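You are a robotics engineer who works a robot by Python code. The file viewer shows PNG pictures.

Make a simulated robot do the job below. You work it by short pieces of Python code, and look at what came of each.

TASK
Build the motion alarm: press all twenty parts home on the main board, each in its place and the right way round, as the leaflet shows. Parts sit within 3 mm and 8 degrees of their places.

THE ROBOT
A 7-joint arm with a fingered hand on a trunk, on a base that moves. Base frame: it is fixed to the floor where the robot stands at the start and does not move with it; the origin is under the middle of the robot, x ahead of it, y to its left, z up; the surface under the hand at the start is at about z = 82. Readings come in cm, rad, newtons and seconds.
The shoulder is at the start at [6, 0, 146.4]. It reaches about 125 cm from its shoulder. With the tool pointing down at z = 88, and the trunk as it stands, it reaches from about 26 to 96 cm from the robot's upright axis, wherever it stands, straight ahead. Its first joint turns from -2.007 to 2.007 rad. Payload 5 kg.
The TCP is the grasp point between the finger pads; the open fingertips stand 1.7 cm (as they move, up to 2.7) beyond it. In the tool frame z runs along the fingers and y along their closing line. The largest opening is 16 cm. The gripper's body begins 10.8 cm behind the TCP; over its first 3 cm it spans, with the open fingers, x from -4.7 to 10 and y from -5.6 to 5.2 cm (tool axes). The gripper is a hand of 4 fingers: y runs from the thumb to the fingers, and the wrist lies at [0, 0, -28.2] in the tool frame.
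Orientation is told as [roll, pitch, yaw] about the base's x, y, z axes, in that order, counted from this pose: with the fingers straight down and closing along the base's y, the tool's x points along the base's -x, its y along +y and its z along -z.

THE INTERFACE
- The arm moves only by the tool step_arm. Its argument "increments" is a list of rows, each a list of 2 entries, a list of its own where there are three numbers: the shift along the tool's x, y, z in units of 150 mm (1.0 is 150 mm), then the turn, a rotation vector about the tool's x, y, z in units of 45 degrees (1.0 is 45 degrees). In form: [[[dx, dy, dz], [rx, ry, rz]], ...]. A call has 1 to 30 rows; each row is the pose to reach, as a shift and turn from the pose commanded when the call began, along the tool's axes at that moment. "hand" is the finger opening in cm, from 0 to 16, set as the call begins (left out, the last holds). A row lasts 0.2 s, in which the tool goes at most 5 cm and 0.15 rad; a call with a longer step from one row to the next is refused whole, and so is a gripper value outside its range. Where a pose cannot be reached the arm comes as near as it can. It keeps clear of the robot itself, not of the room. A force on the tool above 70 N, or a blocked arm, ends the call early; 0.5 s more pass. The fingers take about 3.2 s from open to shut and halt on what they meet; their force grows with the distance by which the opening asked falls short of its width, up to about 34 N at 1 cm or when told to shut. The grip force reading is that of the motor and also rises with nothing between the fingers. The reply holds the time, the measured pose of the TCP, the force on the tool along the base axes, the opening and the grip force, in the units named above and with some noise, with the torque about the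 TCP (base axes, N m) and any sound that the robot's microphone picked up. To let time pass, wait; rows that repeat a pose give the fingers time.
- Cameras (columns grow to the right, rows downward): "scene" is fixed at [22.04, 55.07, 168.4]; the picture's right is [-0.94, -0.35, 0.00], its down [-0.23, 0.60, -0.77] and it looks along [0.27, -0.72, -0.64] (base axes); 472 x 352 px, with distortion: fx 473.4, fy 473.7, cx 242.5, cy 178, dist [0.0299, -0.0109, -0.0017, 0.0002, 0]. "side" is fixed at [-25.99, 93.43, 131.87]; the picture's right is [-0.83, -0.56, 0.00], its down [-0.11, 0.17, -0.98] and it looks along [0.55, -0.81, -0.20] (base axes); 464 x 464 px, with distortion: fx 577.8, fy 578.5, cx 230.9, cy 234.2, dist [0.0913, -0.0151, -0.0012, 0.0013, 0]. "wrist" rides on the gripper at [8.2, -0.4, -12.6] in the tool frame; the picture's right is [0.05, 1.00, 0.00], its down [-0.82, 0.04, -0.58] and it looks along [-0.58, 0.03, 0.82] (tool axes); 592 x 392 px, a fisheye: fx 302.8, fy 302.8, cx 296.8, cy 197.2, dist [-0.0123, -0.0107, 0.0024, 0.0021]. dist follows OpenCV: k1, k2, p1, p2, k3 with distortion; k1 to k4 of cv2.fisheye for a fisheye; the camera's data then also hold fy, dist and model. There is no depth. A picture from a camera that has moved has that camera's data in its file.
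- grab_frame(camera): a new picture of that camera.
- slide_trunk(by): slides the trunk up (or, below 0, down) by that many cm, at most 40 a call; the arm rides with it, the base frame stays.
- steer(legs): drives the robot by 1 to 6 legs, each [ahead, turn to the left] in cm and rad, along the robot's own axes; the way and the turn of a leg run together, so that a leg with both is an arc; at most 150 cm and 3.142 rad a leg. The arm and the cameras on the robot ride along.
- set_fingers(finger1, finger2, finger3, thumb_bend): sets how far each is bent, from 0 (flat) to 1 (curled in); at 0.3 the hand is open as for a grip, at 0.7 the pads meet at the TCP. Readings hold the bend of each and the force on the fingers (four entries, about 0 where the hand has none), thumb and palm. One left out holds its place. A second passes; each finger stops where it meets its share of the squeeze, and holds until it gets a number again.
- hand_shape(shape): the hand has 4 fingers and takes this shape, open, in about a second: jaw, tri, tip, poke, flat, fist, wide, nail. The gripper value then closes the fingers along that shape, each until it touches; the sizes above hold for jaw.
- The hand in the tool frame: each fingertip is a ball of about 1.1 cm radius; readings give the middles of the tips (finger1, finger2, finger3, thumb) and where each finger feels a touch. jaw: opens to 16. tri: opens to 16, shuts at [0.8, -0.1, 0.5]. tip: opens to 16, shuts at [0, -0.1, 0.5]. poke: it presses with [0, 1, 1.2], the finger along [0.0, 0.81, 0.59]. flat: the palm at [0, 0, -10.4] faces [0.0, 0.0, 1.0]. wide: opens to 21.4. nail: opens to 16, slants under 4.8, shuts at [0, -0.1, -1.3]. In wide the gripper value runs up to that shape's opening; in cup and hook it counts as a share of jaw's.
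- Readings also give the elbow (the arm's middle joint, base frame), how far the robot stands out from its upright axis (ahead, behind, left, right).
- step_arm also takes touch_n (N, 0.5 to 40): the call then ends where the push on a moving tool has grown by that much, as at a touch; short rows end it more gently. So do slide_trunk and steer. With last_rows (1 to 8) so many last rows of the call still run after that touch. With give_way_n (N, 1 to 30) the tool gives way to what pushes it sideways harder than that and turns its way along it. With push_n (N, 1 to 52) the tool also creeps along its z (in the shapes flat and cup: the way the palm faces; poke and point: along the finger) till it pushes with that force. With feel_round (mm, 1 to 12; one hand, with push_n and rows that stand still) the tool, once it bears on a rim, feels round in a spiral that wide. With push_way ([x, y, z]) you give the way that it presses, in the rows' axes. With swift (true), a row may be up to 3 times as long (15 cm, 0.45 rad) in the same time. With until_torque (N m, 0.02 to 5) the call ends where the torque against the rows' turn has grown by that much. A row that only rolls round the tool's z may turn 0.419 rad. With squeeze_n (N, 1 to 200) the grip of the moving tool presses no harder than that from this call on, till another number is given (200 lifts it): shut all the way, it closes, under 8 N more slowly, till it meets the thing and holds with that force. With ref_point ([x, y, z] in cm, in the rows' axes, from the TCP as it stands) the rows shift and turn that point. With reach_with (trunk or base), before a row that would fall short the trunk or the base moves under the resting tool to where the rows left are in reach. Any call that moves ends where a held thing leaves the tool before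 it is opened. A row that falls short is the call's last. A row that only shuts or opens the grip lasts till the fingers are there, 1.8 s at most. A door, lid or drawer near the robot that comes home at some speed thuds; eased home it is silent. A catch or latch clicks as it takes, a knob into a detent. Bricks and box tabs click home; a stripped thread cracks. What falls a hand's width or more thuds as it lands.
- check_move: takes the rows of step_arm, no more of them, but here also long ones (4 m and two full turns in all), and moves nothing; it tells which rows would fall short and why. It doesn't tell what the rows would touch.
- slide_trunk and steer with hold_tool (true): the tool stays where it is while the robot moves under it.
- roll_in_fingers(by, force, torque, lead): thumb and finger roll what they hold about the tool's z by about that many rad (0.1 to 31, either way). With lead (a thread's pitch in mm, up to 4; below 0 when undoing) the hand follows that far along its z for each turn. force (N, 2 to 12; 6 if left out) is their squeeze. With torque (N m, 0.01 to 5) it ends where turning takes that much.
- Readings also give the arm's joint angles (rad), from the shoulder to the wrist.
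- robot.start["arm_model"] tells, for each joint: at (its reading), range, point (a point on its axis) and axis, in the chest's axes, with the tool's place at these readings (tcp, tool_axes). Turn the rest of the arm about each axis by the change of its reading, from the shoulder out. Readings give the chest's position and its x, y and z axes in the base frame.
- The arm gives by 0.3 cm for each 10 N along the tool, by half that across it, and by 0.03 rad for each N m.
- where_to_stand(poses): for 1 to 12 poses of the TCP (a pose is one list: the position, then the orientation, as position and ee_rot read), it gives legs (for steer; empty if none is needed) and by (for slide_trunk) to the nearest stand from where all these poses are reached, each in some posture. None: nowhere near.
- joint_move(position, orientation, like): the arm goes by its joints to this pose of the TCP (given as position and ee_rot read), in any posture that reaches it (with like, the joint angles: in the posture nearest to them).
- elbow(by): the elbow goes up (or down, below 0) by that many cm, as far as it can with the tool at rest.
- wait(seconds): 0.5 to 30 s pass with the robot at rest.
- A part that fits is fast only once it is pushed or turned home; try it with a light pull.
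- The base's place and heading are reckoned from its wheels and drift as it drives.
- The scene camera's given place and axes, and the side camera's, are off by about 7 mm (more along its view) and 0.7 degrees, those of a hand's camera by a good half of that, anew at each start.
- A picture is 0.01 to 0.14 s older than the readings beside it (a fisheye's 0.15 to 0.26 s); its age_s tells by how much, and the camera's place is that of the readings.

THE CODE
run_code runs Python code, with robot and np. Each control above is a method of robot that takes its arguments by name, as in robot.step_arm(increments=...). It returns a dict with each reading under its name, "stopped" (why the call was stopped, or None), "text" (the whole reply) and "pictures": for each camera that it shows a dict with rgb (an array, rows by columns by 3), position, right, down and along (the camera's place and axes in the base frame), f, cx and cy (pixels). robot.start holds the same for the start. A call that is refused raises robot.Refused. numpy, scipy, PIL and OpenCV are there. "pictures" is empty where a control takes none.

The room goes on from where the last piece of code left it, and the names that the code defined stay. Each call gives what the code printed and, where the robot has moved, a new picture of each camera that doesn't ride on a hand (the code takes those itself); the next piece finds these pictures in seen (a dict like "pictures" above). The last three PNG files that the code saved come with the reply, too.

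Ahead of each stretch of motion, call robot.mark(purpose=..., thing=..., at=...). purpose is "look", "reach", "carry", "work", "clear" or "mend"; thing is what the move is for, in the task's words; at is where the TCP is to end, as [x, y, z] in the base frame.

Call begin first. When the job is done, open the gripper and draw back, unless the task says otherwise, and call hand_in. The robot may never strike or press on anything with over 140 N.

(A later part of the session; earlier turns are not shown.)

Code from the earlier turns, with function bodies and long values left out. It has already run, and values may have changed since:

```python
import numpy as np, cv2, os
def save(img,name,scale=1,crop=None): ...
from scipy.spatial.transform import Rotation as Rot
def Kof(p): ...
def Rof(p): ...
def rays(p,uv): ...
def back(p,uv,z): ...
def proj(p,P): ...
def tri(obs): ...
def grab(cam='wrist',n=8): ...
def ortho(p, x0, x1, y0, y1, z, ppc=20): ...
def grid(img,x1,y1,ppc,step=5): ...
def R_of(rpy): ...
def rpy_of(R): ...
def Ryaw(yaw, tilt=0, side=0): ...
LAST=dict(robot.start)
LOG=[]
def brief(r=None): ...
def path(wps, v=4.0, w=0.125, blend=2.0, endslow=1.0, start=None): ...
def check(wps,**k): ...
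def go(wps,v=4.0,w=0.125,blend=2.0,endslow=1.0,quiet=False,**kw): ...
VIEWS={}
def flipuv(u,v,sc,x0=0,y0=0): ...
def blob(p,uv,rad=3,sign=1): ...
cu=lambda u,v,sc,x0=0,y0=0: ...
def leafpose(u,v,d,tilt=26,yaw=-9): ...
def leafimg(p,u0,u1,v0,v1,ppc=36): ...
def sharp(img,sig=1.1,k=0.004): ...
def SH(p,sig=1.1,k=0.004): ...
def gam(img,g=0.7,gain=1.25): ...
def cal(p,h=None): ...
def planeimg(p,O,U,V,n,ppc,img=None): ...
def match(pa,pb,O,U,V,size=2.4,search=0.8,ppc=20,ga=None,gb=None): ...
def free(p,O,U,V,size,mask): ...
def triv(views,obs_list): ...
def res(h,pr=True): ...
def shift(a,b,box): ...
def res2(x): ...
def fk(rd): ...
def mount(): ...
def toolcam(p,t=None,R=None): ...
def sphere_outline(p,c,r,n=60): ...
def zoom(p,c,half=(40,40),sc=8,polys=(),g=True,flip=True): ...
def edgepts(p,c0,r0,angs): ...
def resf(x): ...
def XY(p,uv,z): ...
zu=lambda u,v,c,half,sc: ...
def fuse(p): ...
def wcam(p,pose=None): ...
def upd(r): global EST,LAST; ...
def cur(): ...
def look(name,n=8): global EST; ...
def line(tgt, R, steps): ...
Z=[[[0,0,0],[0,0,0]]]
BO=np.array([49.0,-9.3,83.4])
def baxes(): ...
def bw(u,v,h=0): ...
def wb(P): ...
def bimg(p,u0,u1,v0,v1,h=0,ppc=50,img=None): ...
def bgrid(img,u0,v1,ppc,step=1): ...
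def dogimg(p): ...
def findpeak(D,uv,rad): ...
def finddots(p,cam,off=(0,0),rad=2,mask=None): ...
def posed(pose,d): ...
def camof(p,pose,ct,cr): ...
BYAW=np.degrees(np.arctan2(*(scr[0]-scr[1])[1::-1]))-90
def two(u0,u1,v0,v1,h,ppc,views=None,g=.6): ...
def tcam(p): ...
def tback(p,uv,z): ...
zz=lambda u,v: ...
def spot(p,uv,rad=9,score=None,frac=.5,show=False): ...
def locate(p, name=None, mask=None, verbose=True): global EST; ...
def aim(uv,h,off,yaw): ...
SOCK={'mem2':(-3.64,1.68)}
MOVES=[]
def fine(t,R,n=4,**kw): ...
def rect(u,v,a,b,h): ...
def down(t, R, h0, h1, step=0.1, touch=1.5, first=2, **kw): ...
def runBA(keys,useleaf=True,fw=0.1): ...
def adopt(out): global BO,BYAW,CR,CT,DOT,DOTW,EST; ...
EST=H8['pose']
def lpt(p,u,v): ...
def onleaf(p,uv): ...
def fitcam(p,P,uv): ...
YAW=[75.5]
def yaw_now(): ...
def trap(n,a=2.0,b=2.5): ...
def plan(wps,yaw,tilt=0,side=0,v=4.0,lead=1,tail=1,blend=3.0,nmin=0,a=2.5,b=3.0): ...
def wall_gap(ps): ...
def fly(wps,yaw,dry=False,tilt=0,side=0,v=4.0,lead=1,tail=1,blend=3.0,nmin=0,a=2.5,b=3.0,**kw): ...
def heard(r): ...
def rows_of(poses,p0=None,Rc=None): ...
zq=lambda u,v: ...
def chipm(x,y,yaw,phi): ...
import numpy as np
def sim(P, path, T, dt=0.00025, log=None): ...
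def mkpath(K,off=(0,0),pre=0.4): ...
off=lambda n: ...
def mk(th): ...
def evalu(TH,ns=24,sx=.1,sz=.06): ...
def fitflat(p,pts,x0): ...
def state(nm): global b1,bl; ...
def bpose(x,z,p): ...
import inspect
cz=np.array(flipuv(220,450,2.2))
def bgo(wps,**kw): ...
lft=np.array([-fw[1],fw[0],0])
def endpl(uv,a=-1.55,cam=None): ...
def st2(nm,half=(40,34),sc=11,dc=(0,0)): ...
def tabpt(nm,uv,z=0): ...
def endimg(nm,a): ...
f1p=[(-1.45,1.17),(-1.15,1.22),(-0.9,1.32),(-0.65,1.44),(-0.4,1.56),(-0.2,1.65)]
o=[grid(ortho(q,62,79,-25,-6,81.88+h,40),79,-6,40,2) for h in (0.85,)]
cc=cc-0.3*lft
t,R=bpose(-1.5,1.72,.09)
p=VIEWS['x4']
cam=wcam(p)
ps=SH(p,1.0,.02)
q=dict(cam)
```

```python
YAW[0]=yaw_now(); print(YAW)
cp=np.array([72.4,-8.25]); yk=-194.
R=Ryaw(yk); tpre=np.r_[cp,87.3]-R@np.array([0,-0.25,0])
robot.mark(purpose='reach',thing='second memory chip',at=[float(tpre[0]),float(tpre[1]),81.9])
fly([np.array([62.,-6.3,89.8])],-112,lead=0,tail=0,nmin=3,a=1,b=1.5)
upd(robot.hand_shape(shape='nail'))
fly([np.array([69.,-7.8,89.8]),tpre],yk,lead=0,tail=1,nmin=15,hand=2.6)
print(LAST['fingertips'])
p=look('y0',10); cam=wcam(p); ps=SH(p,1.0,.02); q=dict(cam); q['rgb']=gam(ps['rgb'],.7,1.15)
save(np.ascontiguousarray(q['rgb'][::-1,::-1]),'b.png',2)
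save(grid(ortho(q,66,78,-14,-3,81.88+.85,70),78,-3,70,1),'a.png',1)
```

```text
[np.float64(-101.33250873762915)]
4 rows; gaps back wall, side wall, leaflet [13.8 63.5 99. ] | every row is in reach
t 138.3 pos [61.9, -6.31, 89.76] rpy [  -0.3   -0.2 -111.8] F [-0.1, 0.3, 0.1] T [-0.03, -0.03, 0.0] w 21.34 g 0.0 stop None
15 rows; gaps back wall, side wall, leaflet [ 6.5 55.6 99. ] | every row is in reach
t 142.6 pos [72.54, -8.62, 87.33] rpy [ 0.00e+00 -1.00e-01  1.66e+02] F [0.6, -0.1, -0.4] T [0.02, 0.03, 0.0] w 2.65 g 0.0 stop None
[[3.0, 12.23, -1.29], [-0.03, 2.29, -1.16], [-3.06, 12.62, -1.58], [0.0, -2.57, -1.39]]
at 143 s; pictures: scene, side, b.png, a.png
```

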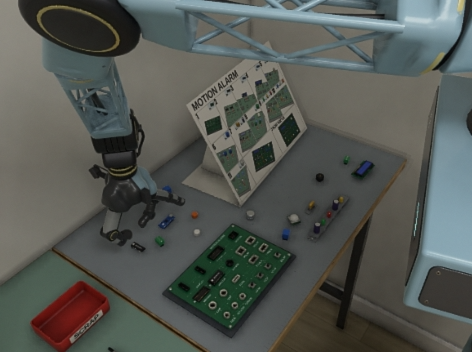

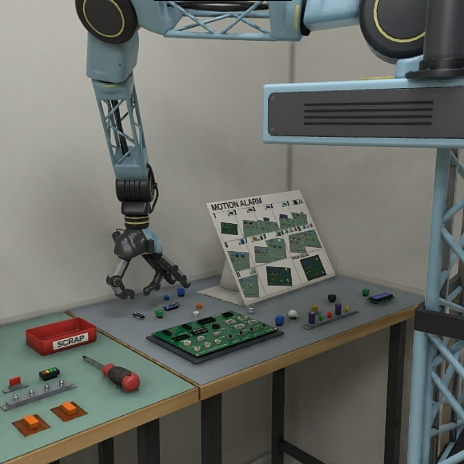

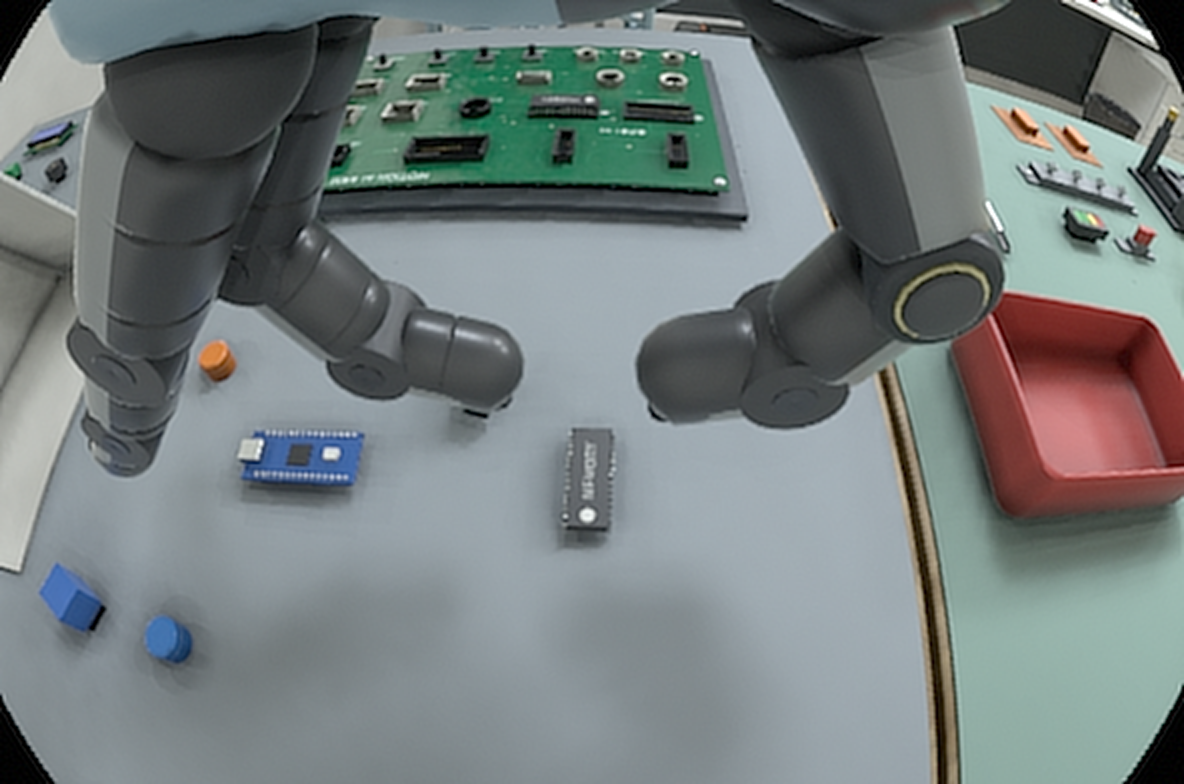

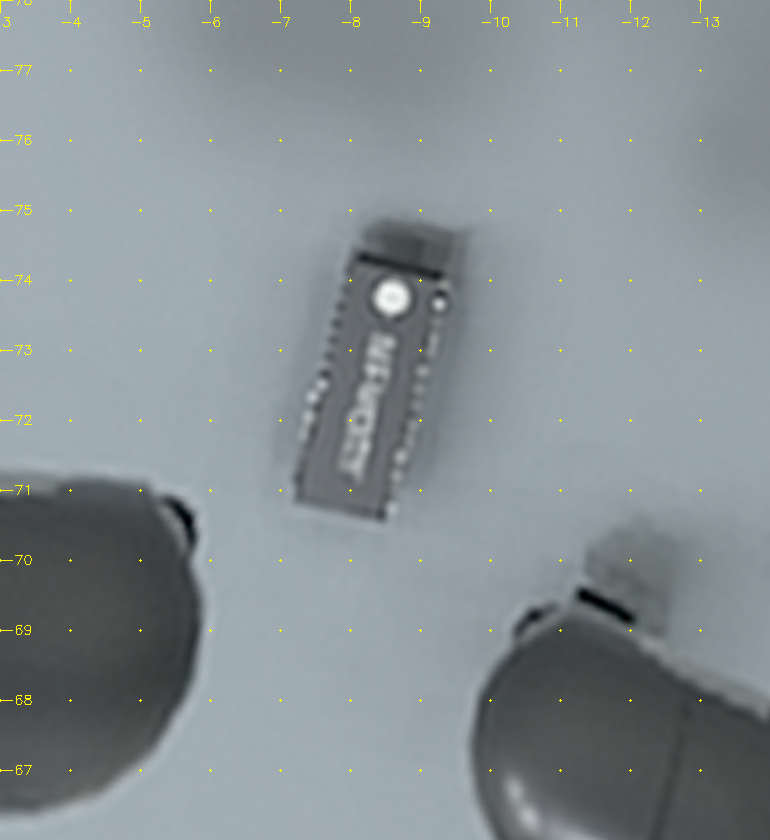

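```python
cp=np.array([72.43,-8.28]); yk=-193.4; R=Ryaw(yk); t=np.r_[cp,82.7]-R@np.array([0,-0.25,0])
fine(t,R,n=5)
p=look('y1',10)
def toolimg(p,z,x0=-4,x1=4,y0=-4,y1=4,ppc=90,g=True,sharp=True):
    # picture rectified on the tool plane z; image up = tool -x (forward), image left = tool +y (finger side)
    xs=x0+(np.arange(int((x1-x0)*ppc))+.5)/ppc; ys=y1-(np.arange(int((y1-y0)*ppc))+.5)/ppc; X,Y=np.meshgrid(xs,ys,indexing='ij')
    uv=proj(tcam(p),np.c_[X.ravel(),Y.ravel(),np.full(X.size,z)]).reshape(X.shape+(2,)).astype(np.float32)
    src=(SH(p,1.0,.02) if sharp else p)['rgb'].astype(np.float32)
    im=cv2.remap(src,uv[...,0],uv[...,1],cv2.INTER_CUBIC).clip(0,255); im=np.ascontiguousarray((gam(im,.7,1.15) if g else im).clip(0,255).astype(np.uint8))
    for x in np.arange(np.ceil(x0),x1):
        cv2.putText(im,'%g'%x,(2,int((x-x0)*ppc)+4),0,.45,(255,255,0),1)
        for y in np.arange(np.floor(y1),y0,-1): cv2.circle(im,(int((y1-y)*ppc),int((x-x0)*ppc)),2 if x or y else 3,(255,255,0) if x or y else (255,0,0),-1)
    for y in np.arange(np.floor(y1),y0,-1): cv2.putText(im,'%g'%y,(int((y1-y)*ppc)-6,14),0,.45,(255,255,0),1)
    return im
save(toolimg(p,EST[0][2]-82.73),'a.png',1)
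save(np.ascontiguousarray(gam(SH(p,1,.02)['rgb'],.7,1.15)[::-1,::-1]),'b.png',2)
```

```text
t 144.1 pos [72.42, -8.32, 82.6] rpy [-1.000e-01  2.000e-01  1.664e+02] F [-0.2, -0.2, -0.1] T [0.01, -0.03, 0.0] w 2.65 g 0.0 stop None
at 144 s; pictures: scene, side, a.png, b.png
```

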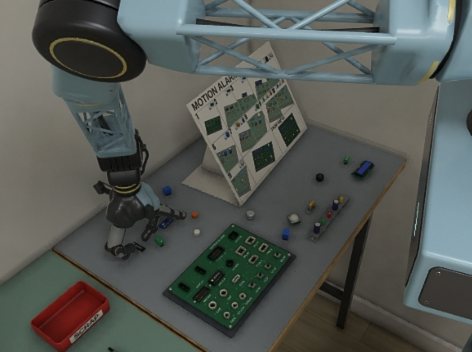

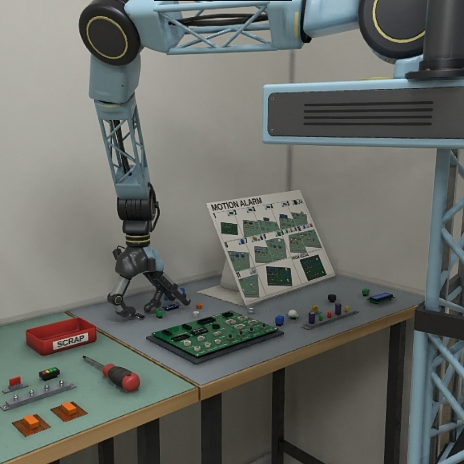

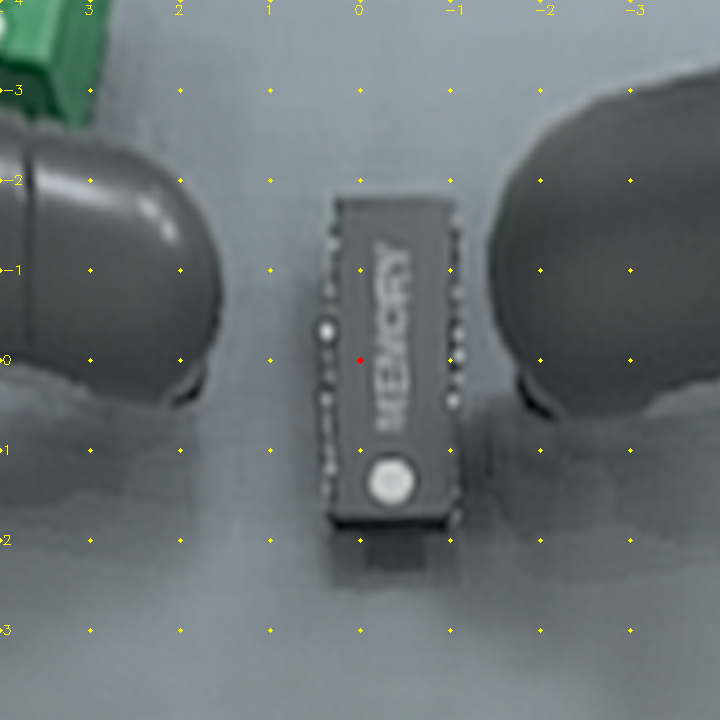

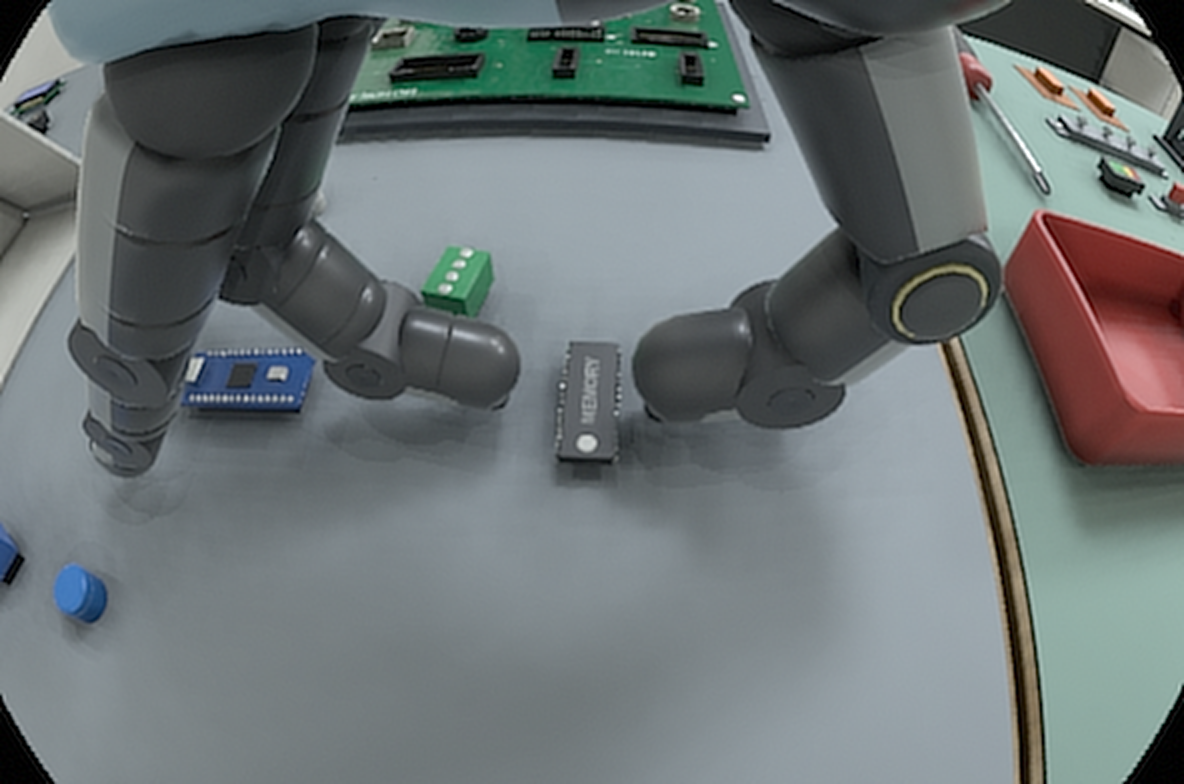

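```python
t=EST[0]+EST[1]@np.array([0,-0.11,0]); R=Ryaw(np.degrees(rpy_of(EST[1])[2])+0.6)
print(Z)
down(t,R,82.15,81.4,step=0.1,touch=1.5,first=2)
r=upd(robot.step_arm(increments=Z*3 if np.array(Z).ndim==3 else [Z]*3,hand=0,squeeze_n=5,push_n=3)); brief(); print(r['fingertips'],r['finger forces'],r.get('touch'))
p=look('y2',8); save(toolimg(p,-0.85),'a.png',1)
```

```text
[[[0, 0, 0], [0, 0, 0]]]
t 145.9 pos [72.33, -8.22, 81.94] rpy [ 1.000e-01 -2.000e-01  1.671e+02] F [-0.2, 0.9, 0.2] T [0.03, 0.01, 0.0] w 2.65 g 0.0 stop stopped in row 7: the force on the tool changed by as much as was asked; the commanded pose now lies on the row's line, as far along as the tool got
[0.1, 0.0, 0.0, 0.1, 0.4, 0.0] [None, None, None, [-0.09, -2.53, -0.06]] ["joints allow a turn about the tool's z of: [2.269, -5.585]", 'trunk travel left (down, up): [-82.1, 16.9]', "stopped in row 7: the force on the tool changed by as much as was asked; the commanded pose now lies on the row's line, as far along as the tool got"]
t 148.0 pos [72.22, -8.44, 82.03] rpy [  1.2  -0.2 167. ] F [0.0, -1.9, 6.6] T [-0.67, 0.15, -0.01] w 0.73 g 5.0 stop None
[[2.97, 11.51, -0.69], [0.0, 1.22, -1.23], [-3.0, 11.54, -0.6], [0.0, -1.9, -1.39]] [3.2, 3.8, 3.0, 0.1, 3.8, 0.0] [[2.96, 11.47, 0.22], [0.09, 0.5, -0.67], [-3.01, 11.41, 0.25], [0.02, -0.76, -0.74]]
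at 148 s; pictures: scene, side, a.png
```

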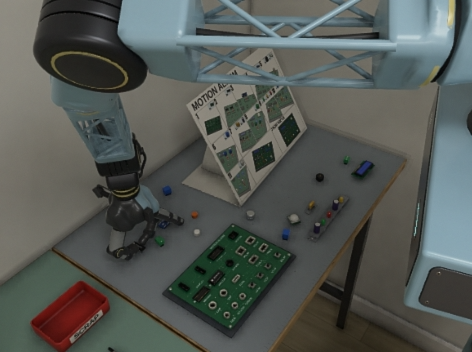

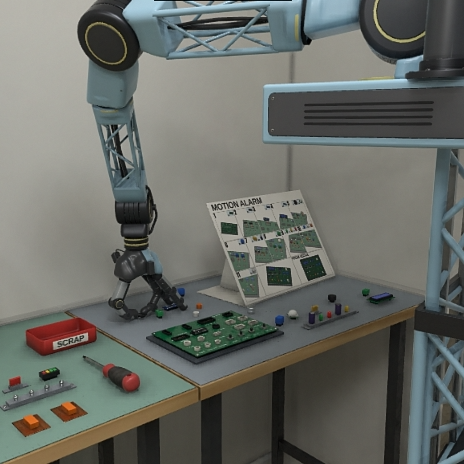

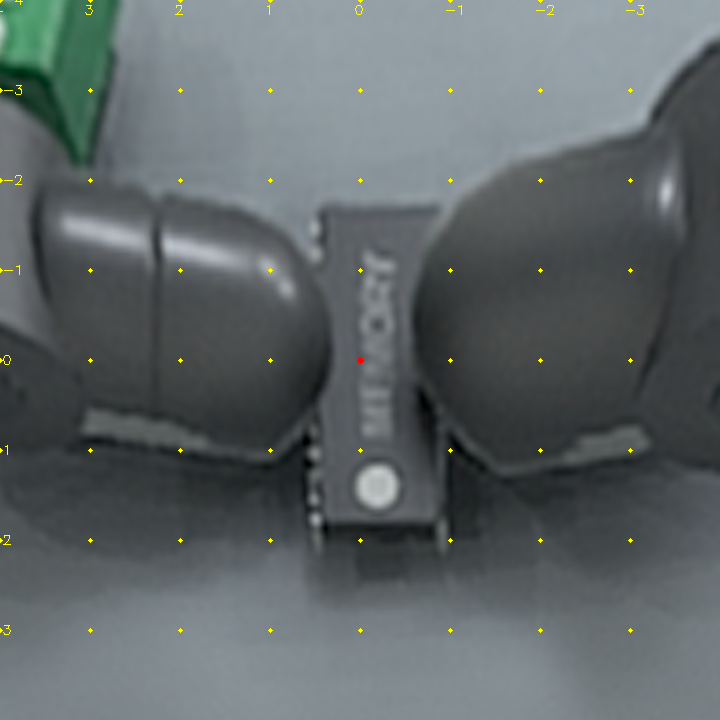

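```python
for L in LOG:
    if L.get('shape')=='nail' and L['clock']<75 or L['clock']>145:
        print(L['clock'],L['position'][2],np.degrees(L['ee_rot'][:2]).round(1),'Fz',L['ft_force'][2],'w',L['gripper_width'],L['finger forces'],L['fingertips'][1],L['fingertips'][3],L['fingertips'][0],[x for x in (L.get('touch') or [])][1::2])
```

```text
11.8 89.98 [ 0.2 -0.1] Fz 0.5 w 16.01 [0.0, 0.1, 0.0, 0.0, 0.0, 0.1] [0.03, 9.02, 0.6] [0.04, -9.32, 0.43] [2.95, 12.18, -1.17] []
14.5 85.79 [-0.3 -0.3] Fz -0.3 w 3.06 [0.0, 0.0, 0.0, 0.0, 0.0, 0.0] [0.07, 2.4, -1.24] [0.11, -2.95, -1.45] [3.02, 12.51, -1.49] []
27.5 85.35 [-0.3  0.2] Fz 0.6 w 15.99 [0.0, 0.0, 0.0, 0.1, 0.1, 0.0] [0.12, 8.9, 0.65] [0.02, -8.8, 0.55] [2.97, 12.47, -1.43] []
32.7 81.85 [-0.2 -0.3] Fz 2.3 w 2.7 [0.0, 1.2, 0.0, 0.1, 0.0, 0.0] [-0.09, 2.3, -1.26] [-0.05, -2.6, -1.34] [2.97, 12.47, -1.43] [[0.28, 1.87, -0.05], None]
34.8 82.0 [ 1.3 -0.1] Fz 6.2 w 0.69 [3.1, 3.8, 2.8, 0.1, 3.6, 0.0] [-0.01, 1.23, -1.23] [-0.08, -1.98, -1.38] [2.97, 11.35, -0.69] [[-0.1, 0.37, -0.81], [0.02, -1.0, -0.88]]
36.4 85.85 [ 0.1 -0.2] Fz 0.6 w 0.66 [0.1, 4.2, 0.0, 0.1, 4.1, 0.0] [-0.04, 1.21, -1.1] [-0.08, -1.98, -1.38] [3.01, 10.04, 0.22] [[0.02, 0.39, -0.72], [0.02, -0.9, -0.81]]
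39.8 87.42 [-0.2  0. ] Fz -0.7 w 0.62 [0.0, 4.1, 0.1, 0.0, 4.2, 0.0] [-0.01, 1.17, -1.2] [0.03, -1.86, -1.35] [3.01, 10.04, 0.22] [[-0.03, 0.41, -0.52], [-0.05, -0.96, -0.56]]
41.3 85.05 [0.3 0.2] Fz -0.3 w 0.62 [0.0, 4.1, 0.1, 0.0, 4.2, 0.0] [-0.01, 1.17, -1.2] [0.03, -1.86, -1.35] [3.01, 10.04, 0.22] [[0.02, 0.41, -0.47], [-0.06, -1.0, -0.58]]
49.0 85.33 [-0.2 -0.1] Fz -0.3 w 2.01 [0.1, 0.0, 0.1, 0.0, 0.1, 0.0] [0.01, 2.01, -1.06] [-0.03, -2.2, -1.4] [3.08, 12.54, -1.5] []
50.1 84.88 [0.3 0.3] Fz -0.4 w 0.68 [0.0, 0.0, 0.0, 0.0, 0.0, 0.1] [0.03, 1.23, -1.12] [0.05, -1.71, -1.4] [3.04, 12.36, -1.29] []
52.3 84.3 [0.2 0.3] Fz 2.2 w 0.52 [0.1, 0.0, 0.0, 0.0, 1.9, 0.1] [-0.03, 1.28, -1.18] [-0.03, -1.5, -1.43] [3.02, 12.31, -1.32] [None, [-0.33, -0.56, -0.16]]
58.8 87.96 [-0.2  0.1] Fz -0.5 w 2.5 [0.0, 0.0, 0.0, 0.0, 0.0, 0.0] [-0.01, 2.3, -1.16] [-0.01, -2.59, -1.34] [3.02, 12.31, -1.32] []
60.4 82.67 [ 0.2 -0.2] Fz 0.8 w 2.5 [0.0, 0.0, 0.1, 0.0, 0.1, 0.1] [-0.01, 2.3, -1.16] [-0.01, -2.59, -1.34] [3.02, 12.31, -1.32] []
62.1 81.86 [0.2 0.5] Fz 0.6 w 2.61 [0.0, 0.0, 0.1, 0.0, 0.1, 0.1] [-0.01, 2.3, -1.16] [-0.01, -2.59, -1.34] [3.02, 12.31, -1.32] []
63.6 81.85 [0.3 0.5] Fz 3.5 w 0.94 [2.2, 2.8, 1.3, 0.0, 2.9, 0.0] [-0.04, 1.31, -1.14] [0.04, -1.9, -1.39] [3.03, 11.79, -0.86] [[-0.09, 0.51, -0.93], [0.0, -0.96, -0.87]]
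65.9 87.45 [-0.1  0.5] Fz -0.1 w 0.0 [0.0, 0.0, 0.0, 0.0, 0.0, 0.0] [-0.05, 0.79, -1.19] [-0.08, -1.3, -1.29] [2.98, 12.13, -1.29] []
145.9 81.94 [ 0.1 -0.2] Fz 0.2 w 2.65 [0.1, 0.0, 0.0, 0.1, 0.4, 0.0] [-0.03, 2.29, -1.16] [0.0, -2.57, -1.39] [3.0, 12.23, -1.29] [None, [-0.09, -2.53, -0.06]]
148.0 82.03 [ 1.2 -0.2] Fz 6.6 w 0.73 [3.2, 3.8, 3.0, 0.1, 3.8, 0.0] [0.0, 1.22, -1.23] [0.0, -1.9, -1.39] [2.97, 11.51, -0.69] [[0.09, 0.5, -0.67], [0.02, -0.76, -0.74]]
at 148 s; pictures: none, as the robot has not moved
```

```python
tm,Rm=aim(SOCK['mem1'],1.0,(0,-0.25),BYAW_D-90) if 'BYAW_D' in globals() else (None,None)
print(BO,BYAW,SOCK)
tm,Rm=aim(SOCK['mem1'],1.0,(0,-0.25),-104.44)
robot.mark(purpose='carry',thing='second memory chip',at=[float(x) for x in tm])
r=upd(robot.step_arm(increments=[[[0,0,-d/15],[0,0,0]] for d in (0.3,0.9,1.7,2.5)])); brief(); print(r['fingertips'],r['finger forces'],r.get('touch'))
p=look('y3',8); save(toolimg(p,-0.75),'a.png',1)
```

```text
[48.40663972 -8.29975427 83.77573468] -14.436108357018549 {'mem2': (-3.58, 1.655), 'mem1': (-8.73, 1.66), 'ctrl': (1.913, 5.99), 'motion': (8.79, 5.98), 'sounder': (1.42, 1.655), 'relay1': (5.75, 1.655), 'relay2': (9.67, 1.655), 'zoneA': (5.38, -2.125), 'zoneB': (9.5, -2.125), 'fuse': (-1.42, -2.125), 'cap1': (-9.7, -2.125), 'cap2': (-5.92, -2.125), 'red': (-9.9, -5.85), 'yellow': (-7.15, -5.85), 'green': (-4.37, -5.85), 'arm': (-0.78, -5.85), 'test': (2.38, -5.85), 'stop': (5.52, -5.85), 'delay': (9.45, -5.85), 'disp': (-6.75, 5.82)}
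t 149.3 pos [72.31, -8.32, 84.3] rpy [ 2.00e-01 -1.00e-01  1.67e+02] F [0.3, -0.7, 1.3] T [0.0, 0.03, 0.02] w 0.74 g 5.2 stop None
[[2.98, 11.07, -0.43], [0.0, 1.22, -1.23], [-3.02, 11.06, -0.27], [0.0, -1.9, -1.39]] [0.0, 3.7, 0.0, 0.0, 3.7, 0.1] [None, [0.1, 0.44, -0.7], None, [-0.07, -0.95, -0.74]]
at 149 s; pictures: scene, side, a.png
```

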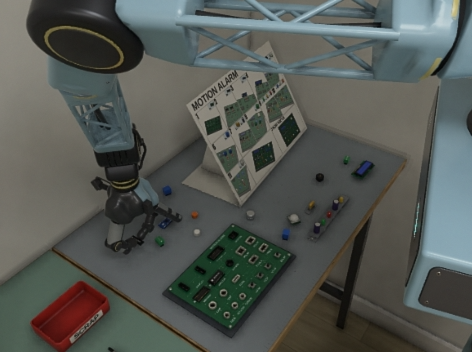

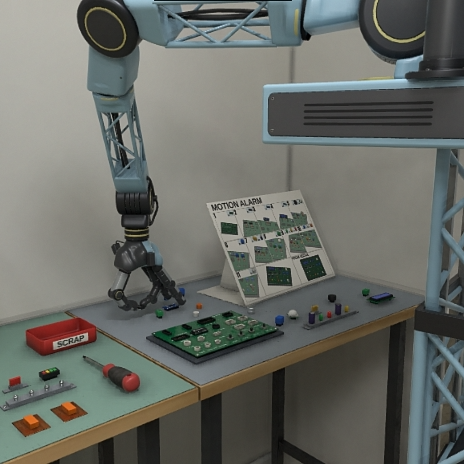

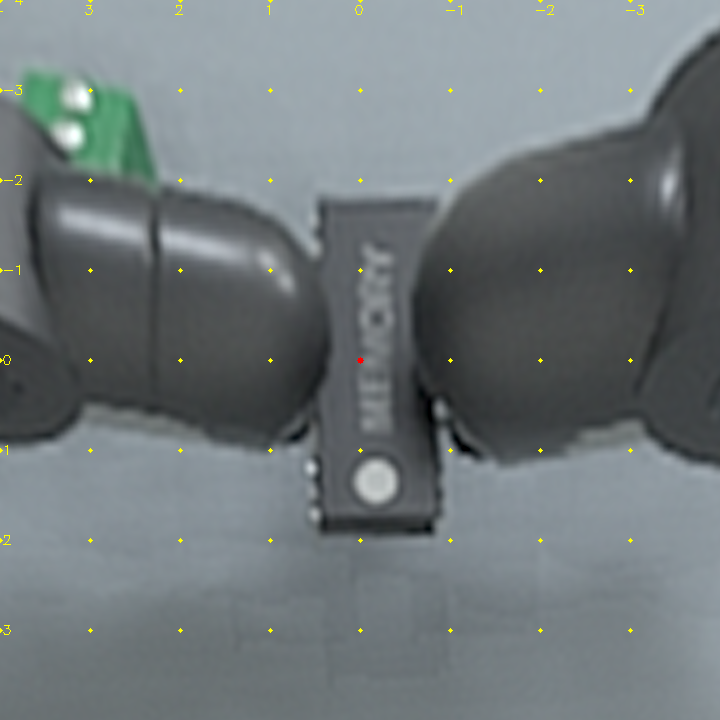

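```python
YAW[0]=yaw_now(); print(YAW)
tm,Rm=aim(SOCK['mem1'],1.15,(0,-0.2),-104.44)
fly([np.array([71.,-7.8,86.4]),np.array([54.,-1.0,86.4]),tm],-104.44,lead=1,tail=1,blend=2.0)
r=LAST; print(r['fingertips'],r['finger forces'],r.get('touch'))
p=look('y4',8); locate(p,'y4'); save(toolimg(p,-0.7),'a.png',1)
q=wcam(p); q['rgb']=gam(SH(p,1,.02)['rgb'],.7,1.15)
save(bgrid(bimg(q,-13,-4,-2.5,5.5,0.38,90),-13,5.5,90),'b.png',1)
```

```text
[np.float64(-192.94528562425515)]
14 rows; gaps back wall, side wall, leaflet [ 6.9 56.2 99. ] | every row is in reach
t 152.4 pos [52.45, -0.12, 84.92] rpy [   0.     0.3 -104.6] F [0.4, 0.2, 0.0] T [0.0, 0.0, 0.02] w 0.74 g 5.1 stop None
[[2.98, 11.07, -0.43], [0.0, 1.22, -1.23], [-3.02, 11.06, -0.27], [0.02, -1.77, -1.42]] [0.0, 3.7, 0.0, 0.0, 3.5, 0.0] [None, [0.1, 0.46, -0.74], None, [-0.02, -0.91, -0.81]]
located with 23 dots, err 0.16 shift [ 0.08 -0.2   0.08] [-0.0007 -0.0012  0.0017] tcp uvh [-8.66  2.09  1.29] rpy [ 7.0000e-02  2.8000e-01 -1.0453e+02]
at 152 s; pictures: scene, side, a.png, b.png
```

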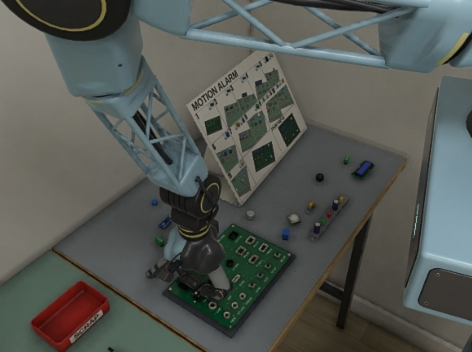

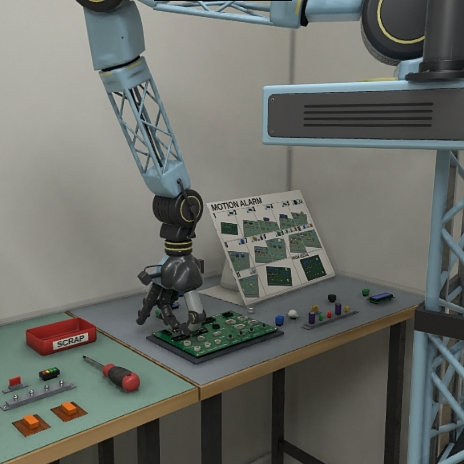

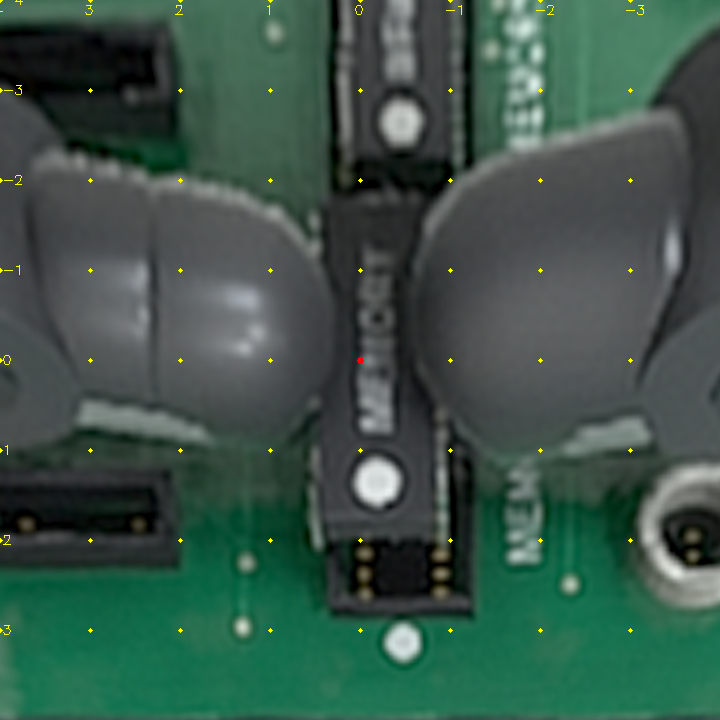

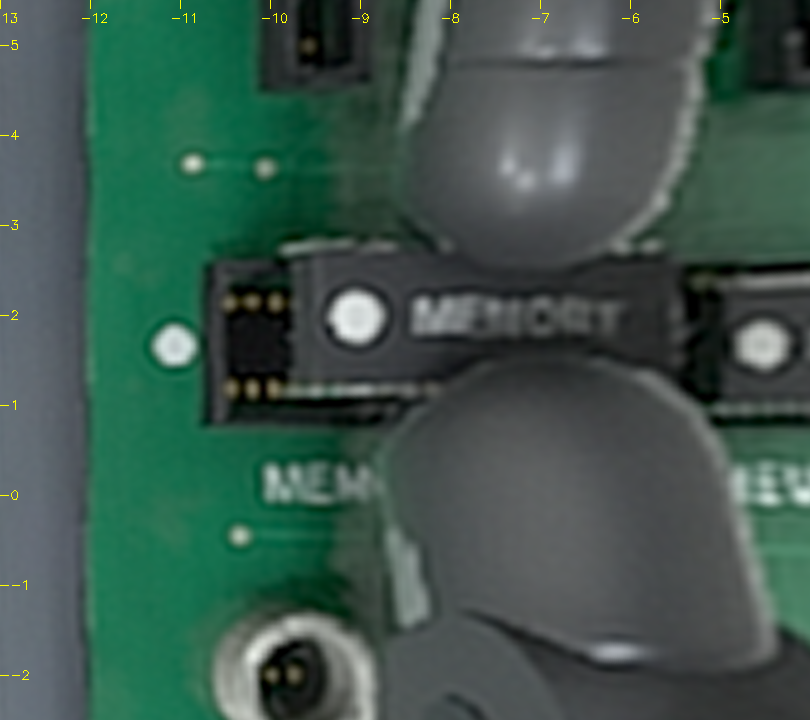

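```python
tm,Rm=aim(SOCK['mem1'],0.72,(-0.02,-0.17),-104.44)
fine(tm,Rm,n=3); r=LAST; print(r['finger forces'],r.get('touch'))
p=look('y5',8); locate(p,'y5'); print('target',wb(tm).round(2)); save(toolimg(p,-0.7),'a.png',1)
```

```text
t 153.4 pos [52.21, -0.01, 84.42] rpy [ 1.00e-01 -2.00e-01 -1.04e+02] F [0.8, -0.1, -0.7] T [0.0, 0.0, 0.0] w 0.74 g 5.2 stop None
[0.1, 3.6, 0.1, 0.0, 3.5, 0.0] [None, [0.05, 0.48, -0.7], None, [0.0, -0.92, -0.75]]
located with 24 dots, err 0.15 shift [-0.08 -0.14 -0.05] [ 0.0007 -0.0004  0.0003] tcp uvh [-8.8   1.59  0.58] rpy [   0.18   -0.11 -104.07]
target [-8.75  1.83  0.72]
at 153 s; pictures: scene, side, a.png
```

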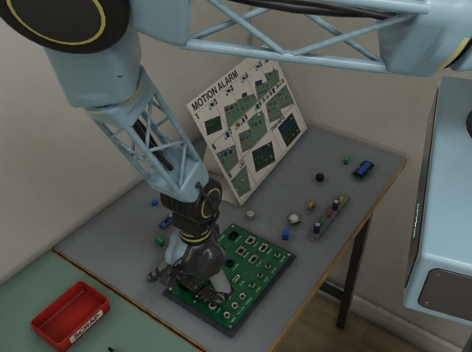

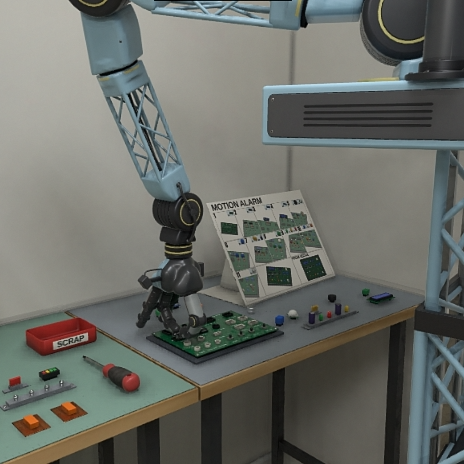

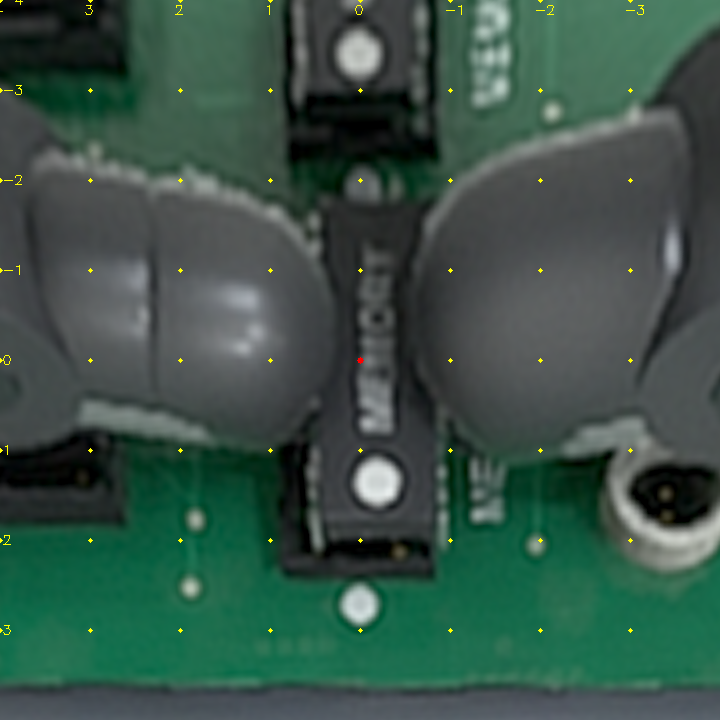

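```python
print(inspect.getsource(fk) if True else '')
print(len(MOVES))
for p0,R0_,t_,R_,j0,j1 in MOVES:
    k=[i for i,L in enumerate(LOG) if L['joint angles']==j1]
    if not k: continue
    L=LOG[k[0]]; e=np.array(L['position'])-t_; er=Rot.from_matrix(R_of(L['ee_rot'])@R_.T).as_rotvec()
    print(L['clock'],'stop' if L['stopped'] else '    ',(t_-p0).round(1),'err',e.round(2),(er*1000).round(0),'dq',((np.array(j1)-j0)*1000).round(0).astype(int).tolist())
```

```text
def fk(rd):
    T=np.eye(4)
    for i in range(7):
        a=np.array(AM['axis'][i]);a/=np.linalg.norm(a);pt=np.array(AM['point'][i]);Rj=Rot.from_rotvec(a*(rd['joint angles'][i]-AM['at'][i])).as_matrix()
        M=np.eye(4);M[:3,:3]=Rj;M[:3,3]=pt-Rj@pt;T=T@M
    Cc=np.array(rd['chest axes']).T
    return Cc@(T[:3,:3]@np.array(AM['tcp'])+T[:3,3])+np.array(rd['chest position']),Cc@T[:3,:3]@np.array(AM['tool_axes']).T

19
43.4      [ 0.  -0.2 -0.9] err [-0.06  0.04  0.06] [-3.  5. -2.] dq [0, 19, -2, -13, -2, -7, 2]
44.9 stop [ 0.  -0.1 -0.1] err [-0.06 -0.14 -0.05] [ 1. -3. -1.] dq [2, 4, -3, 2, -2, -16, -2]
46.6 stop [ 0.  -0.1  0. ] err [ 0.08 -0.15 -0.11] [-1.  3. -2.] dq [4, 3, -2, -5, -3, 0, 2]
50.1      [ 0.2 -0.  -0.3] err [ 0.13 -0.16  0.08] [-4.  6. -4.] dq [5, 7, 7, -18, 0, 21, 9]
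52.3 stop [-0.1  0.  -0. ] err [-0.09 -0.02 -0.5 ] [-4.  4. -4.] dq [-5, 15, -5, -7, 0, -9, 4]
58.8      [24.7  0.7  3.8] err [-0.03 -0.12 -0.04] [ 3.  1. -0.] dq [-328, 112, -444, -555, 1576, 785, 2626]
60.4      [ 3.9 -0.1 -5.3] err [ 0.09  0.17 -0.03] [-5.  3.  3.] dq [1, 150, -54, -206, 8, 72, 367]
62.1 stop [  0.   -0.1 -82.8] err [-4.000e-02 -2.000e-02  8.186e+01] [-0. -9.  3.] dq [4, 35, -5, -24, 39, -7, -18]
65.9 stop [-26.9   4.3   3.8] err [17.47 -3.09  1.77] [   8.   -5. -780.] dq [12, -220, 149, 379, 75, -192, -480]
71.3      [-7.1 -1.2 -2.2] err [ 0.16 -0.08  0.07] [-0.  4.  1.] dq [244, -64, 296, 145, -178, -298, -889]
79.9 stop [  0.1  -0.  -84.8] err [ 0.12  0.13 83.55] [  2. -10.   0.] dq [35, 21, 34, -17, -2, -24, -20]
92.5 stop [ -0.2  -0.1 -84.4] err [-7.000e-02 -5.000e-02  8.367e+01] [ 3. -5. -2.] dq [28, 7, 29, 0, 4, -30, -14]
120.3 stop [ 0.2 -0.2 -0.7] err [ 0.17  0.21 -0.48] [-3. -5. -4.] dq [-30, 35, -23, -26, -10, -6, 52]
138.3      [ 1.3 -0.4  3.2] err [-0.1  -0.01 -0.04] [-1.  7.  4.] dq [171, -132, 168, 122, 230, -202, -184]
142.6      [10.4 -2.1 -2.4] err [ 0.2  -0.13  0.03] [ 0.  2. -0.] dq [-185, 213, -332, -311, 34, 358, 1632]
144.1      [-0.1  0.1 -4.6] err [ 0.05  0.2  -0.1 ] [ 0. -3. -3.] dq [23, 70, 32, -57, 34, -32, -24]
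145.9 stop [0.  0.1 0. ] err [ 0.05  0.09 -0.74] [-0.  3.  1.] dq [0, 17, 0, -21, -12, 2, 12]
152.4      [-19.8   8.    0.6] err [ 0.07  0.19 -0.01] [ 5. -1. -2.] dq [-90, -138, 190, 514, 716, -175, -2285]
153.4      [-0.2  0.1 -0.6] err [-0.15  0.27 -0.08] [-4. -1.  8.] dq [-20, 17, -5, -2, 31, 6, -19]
at 153 s; pictures: none, as the robot has not moved
```

```python
def uvgo(du,dv,h=None,dyaw=0):
    # target = present estimate + board-frame shift
    p0,Rc=cur(); w=wb(p0); t=bw(w[0]+du,w[1]+dv,w[2] if h is None else h); return np.array(t).reshape(3)
t=uvgo(0.04,0.18); R=Ryaw(-104.35)
down(t,R,t[2]-0.02,t[2]-0.75,step=0.08,touch=1.2,first=2)
p=look('y6',8); locate(p,'y6'); save(toolimg(p,-0.7),'a.png',1)
```

```text
t 155.9 pos [52.47, -0.3, 83.81] rpy [  -0.2   -0.2 -104.6] F [-0.2, -0.3, -0.3] T [0.0, -0.04, -0.03] w 0.73 g 4.9 stop stopped in row 10: the force on the tool changed by as much as was asked; the commanded pose now lies on the row's line, as far along as the tool got
[0.0, 3.9, 0.0, 0.0, 3.7, 0.1] [None, [0.0, 0.55, -0.77], None, [-0.04, -0.86, -0.82]] ["joints allow a turn about the tool's z of: [5.585, -1.92]", 'trunk travel left (down, up): [-82.0, 17.0]', "stopped in row 10: the force on the tool changed by as much as was asked; the commanded pose now lies on the row's line, as far along as the tool got"]
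located with 27 dots, err 0.19 shift [-0.1  -0.02 -0.01] [ 0.0003 -0.0006  0.0023] tcp uvh [-8.68  1.85  0.09] rpy [  -0.17   -0.12 -104.48]
at 156 s; pictures: scene, side, a.png
```

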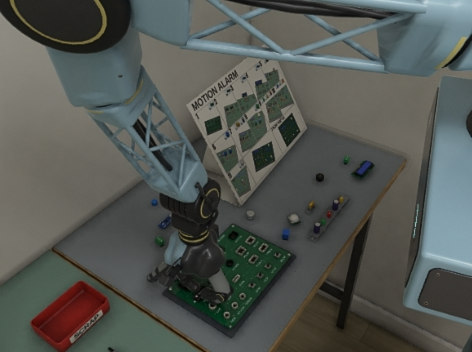

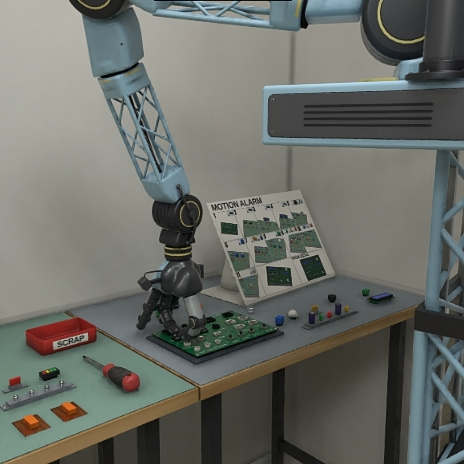

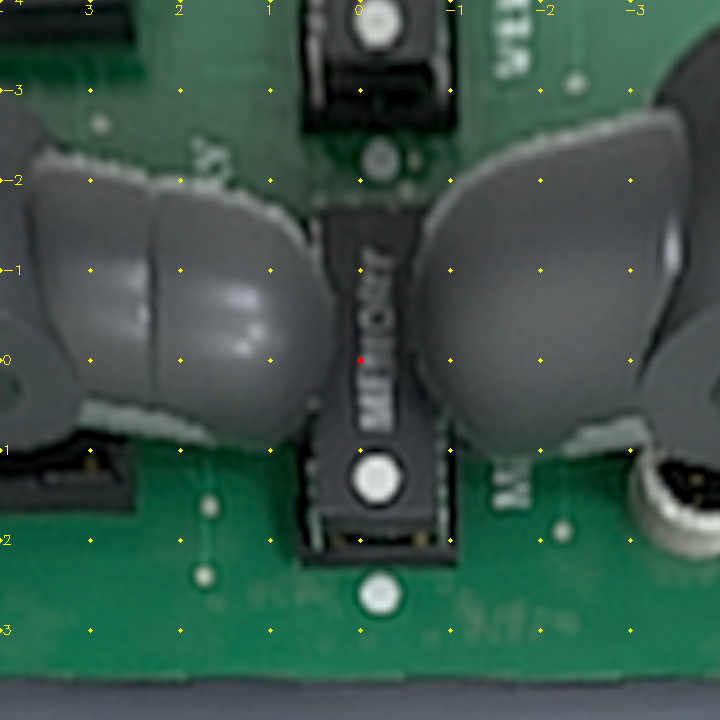

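```python
robot.mark(purpose='work',thing='second memory chip',at=[float(x) for x in EST[0]-[0,0,.15]])
r=upd(robot.step_arm(increments=[[[0,0,d/15],[0,0,0]] for d in (0.07,0.14,0.21,0.28,0.35)],touch_n=4.5)); brief(); heard(r); print(r['finger forces'],r.get('touch'),r['fingertips'])
p=look('y7',8); locate(p,'y7'); save(toolimg(p,-0.8),'a.png',1)
```

```text
t 157.2 pos [52.46, -0.3, 83.76] rpy [-2.000e-01 -1.000e-01 -1.046e+02] F [0.2, -0.4, 0.9] T [-0.02, 0.0, -0.03] w 0.74 g 4.6 stop stopped in row 4: the force on the tool changed by as much as was asked; the commanded pose now lies on the row's line, as far along as the tool got
[0.0, 4.2, 0.1, 0.1, 5.0, 0.0] [None, [0.0, 0.52, -0.69], None, [0.09, -0.83, -0.56]] [[2.98, 11.07, -0.43], [0.0, 1.22, -1.23], [-3.02, 11.06, -0.27], [0.02, -1.77, -1.42]]
located with 26 dots, err 0.19 shift [-0.09 -0.03 -0.01] [ 0.0008 -0.0005  0.0018] tcp uvh [-8.67  1.84  0.04] rpy [-1.900e-01 -2.000e-02 -1.045e+02]
at 157 s; pictures: scene, side, a.png
```

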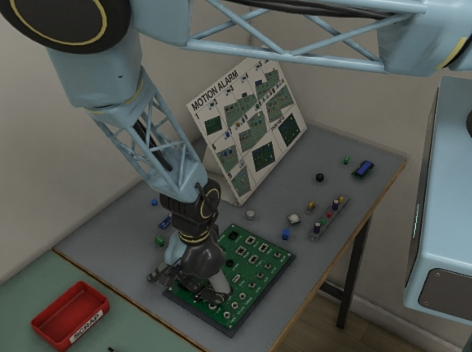

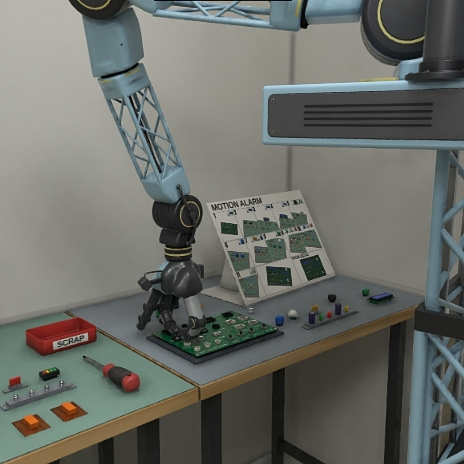

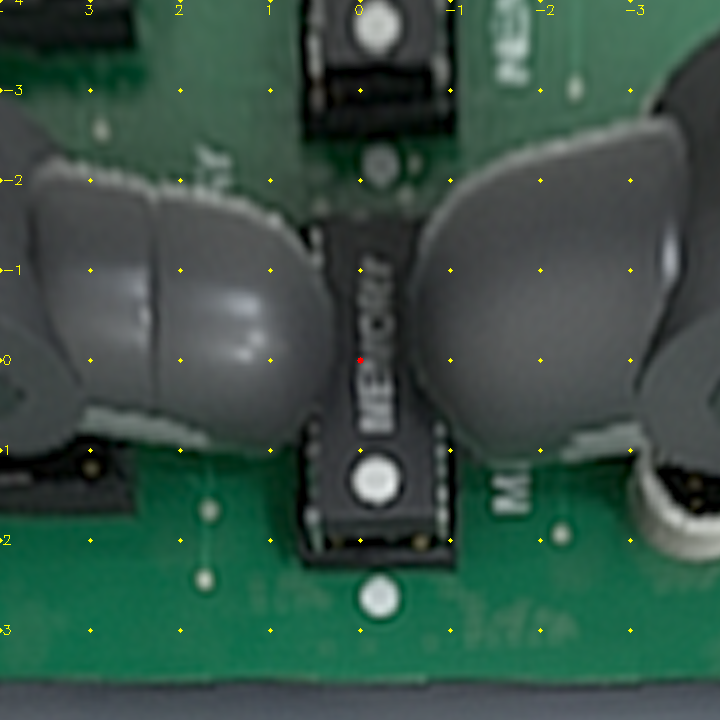

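```python
def up_rows(ds): return [[[0,0,-d/15],[0,0,0]] for d in ds]
r=upd(robot.step_arm(increments=up_rows((0.03,0.08,0.6,1.2,1.4)),hand=1.7)); brief(); heard(r)
p=look('y8',6); locate(p,'y8'); a=toolimg(p,wb(EST[0])[2]-0.85,-3,3,-3,3)
tm,Rm=aim(SOCK['mem1'],1.2,(0,-0.2),-104.44)
r=upd(robot.step_arm(increments=rows_of([(EST[0]*.5+tm*.5,Rm),(tm,Rm)]),hand=0.2)); brief(); print(r['fingertips'])
r=upd(robot.step_arm(increments=up_rows(-np.arange(1,10)*0.09),touch_n=5)); brief(); heard(r); print(r['finger forces'],r.get('touch'))
p=look('y9',6); locate(p,'y9'); save(np.hstack([a,toolimg(p,wb(EST[0])[2]-0.85,-3,3,-3,3)]),'a.png',1)
```

```text
t 159.5 pos [52.51, -0.18, 85.26] rpy [  -0.2   -0.2 -104.6] F [-0.8, -0.3, -0.1] T [0.01, 0.01, -0.02] w 1.79 g 0.1 stop None
located with 24 dots, err 0.18 shift [-0.07 -0.08 -0.01] [ 0.0016 -0.0014  0.0016] tcp uvh [-8.75  1.89  1.45] rpy [-1.000e-01 -2.000e-02 -1.045e+02]
t 160.4 pos [52.35, -0.24, 85.04] rpy [  -0.2   -0.2 -104.6] F [0.0, 0.6, 0.5] T [0.01, 0.03, -0.02] w 0.12 g 0.1 stop None
[[3.0, 12.43, -1.5], [0.0, 1.01, -1.08], [-3.0, 12.55, -1.51], [0.01, -1.44, -1.45]]
t 162.8 pos [52.48, -0.28, 84.32] rpy [-2.000e-01 -1.000e-01 -1.046e+02] F [-0.7, -0.2, 1.4] T [0.03, -0.03, -0.01] w 0.01 g 4.9 stop stopped in row 9: the force on the tool changed by as much as was asked; the commanded pose now lies on the row's line, as far along as the tool got
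[0.0, 0.1, 0.0, 0.0, 0.0, 0.0] None
located with 22 dots, err 0.16 shift [-0.09 -0.02  0.12] [ 0.0012 -0.0007  0.002 ] tcp uvh [-8.67  1.86  0.66] rpy [-1.4000e-01 -6.0000e-02 -1.0448e+02]
at 163 s; pictures: scene, side, a.png
```

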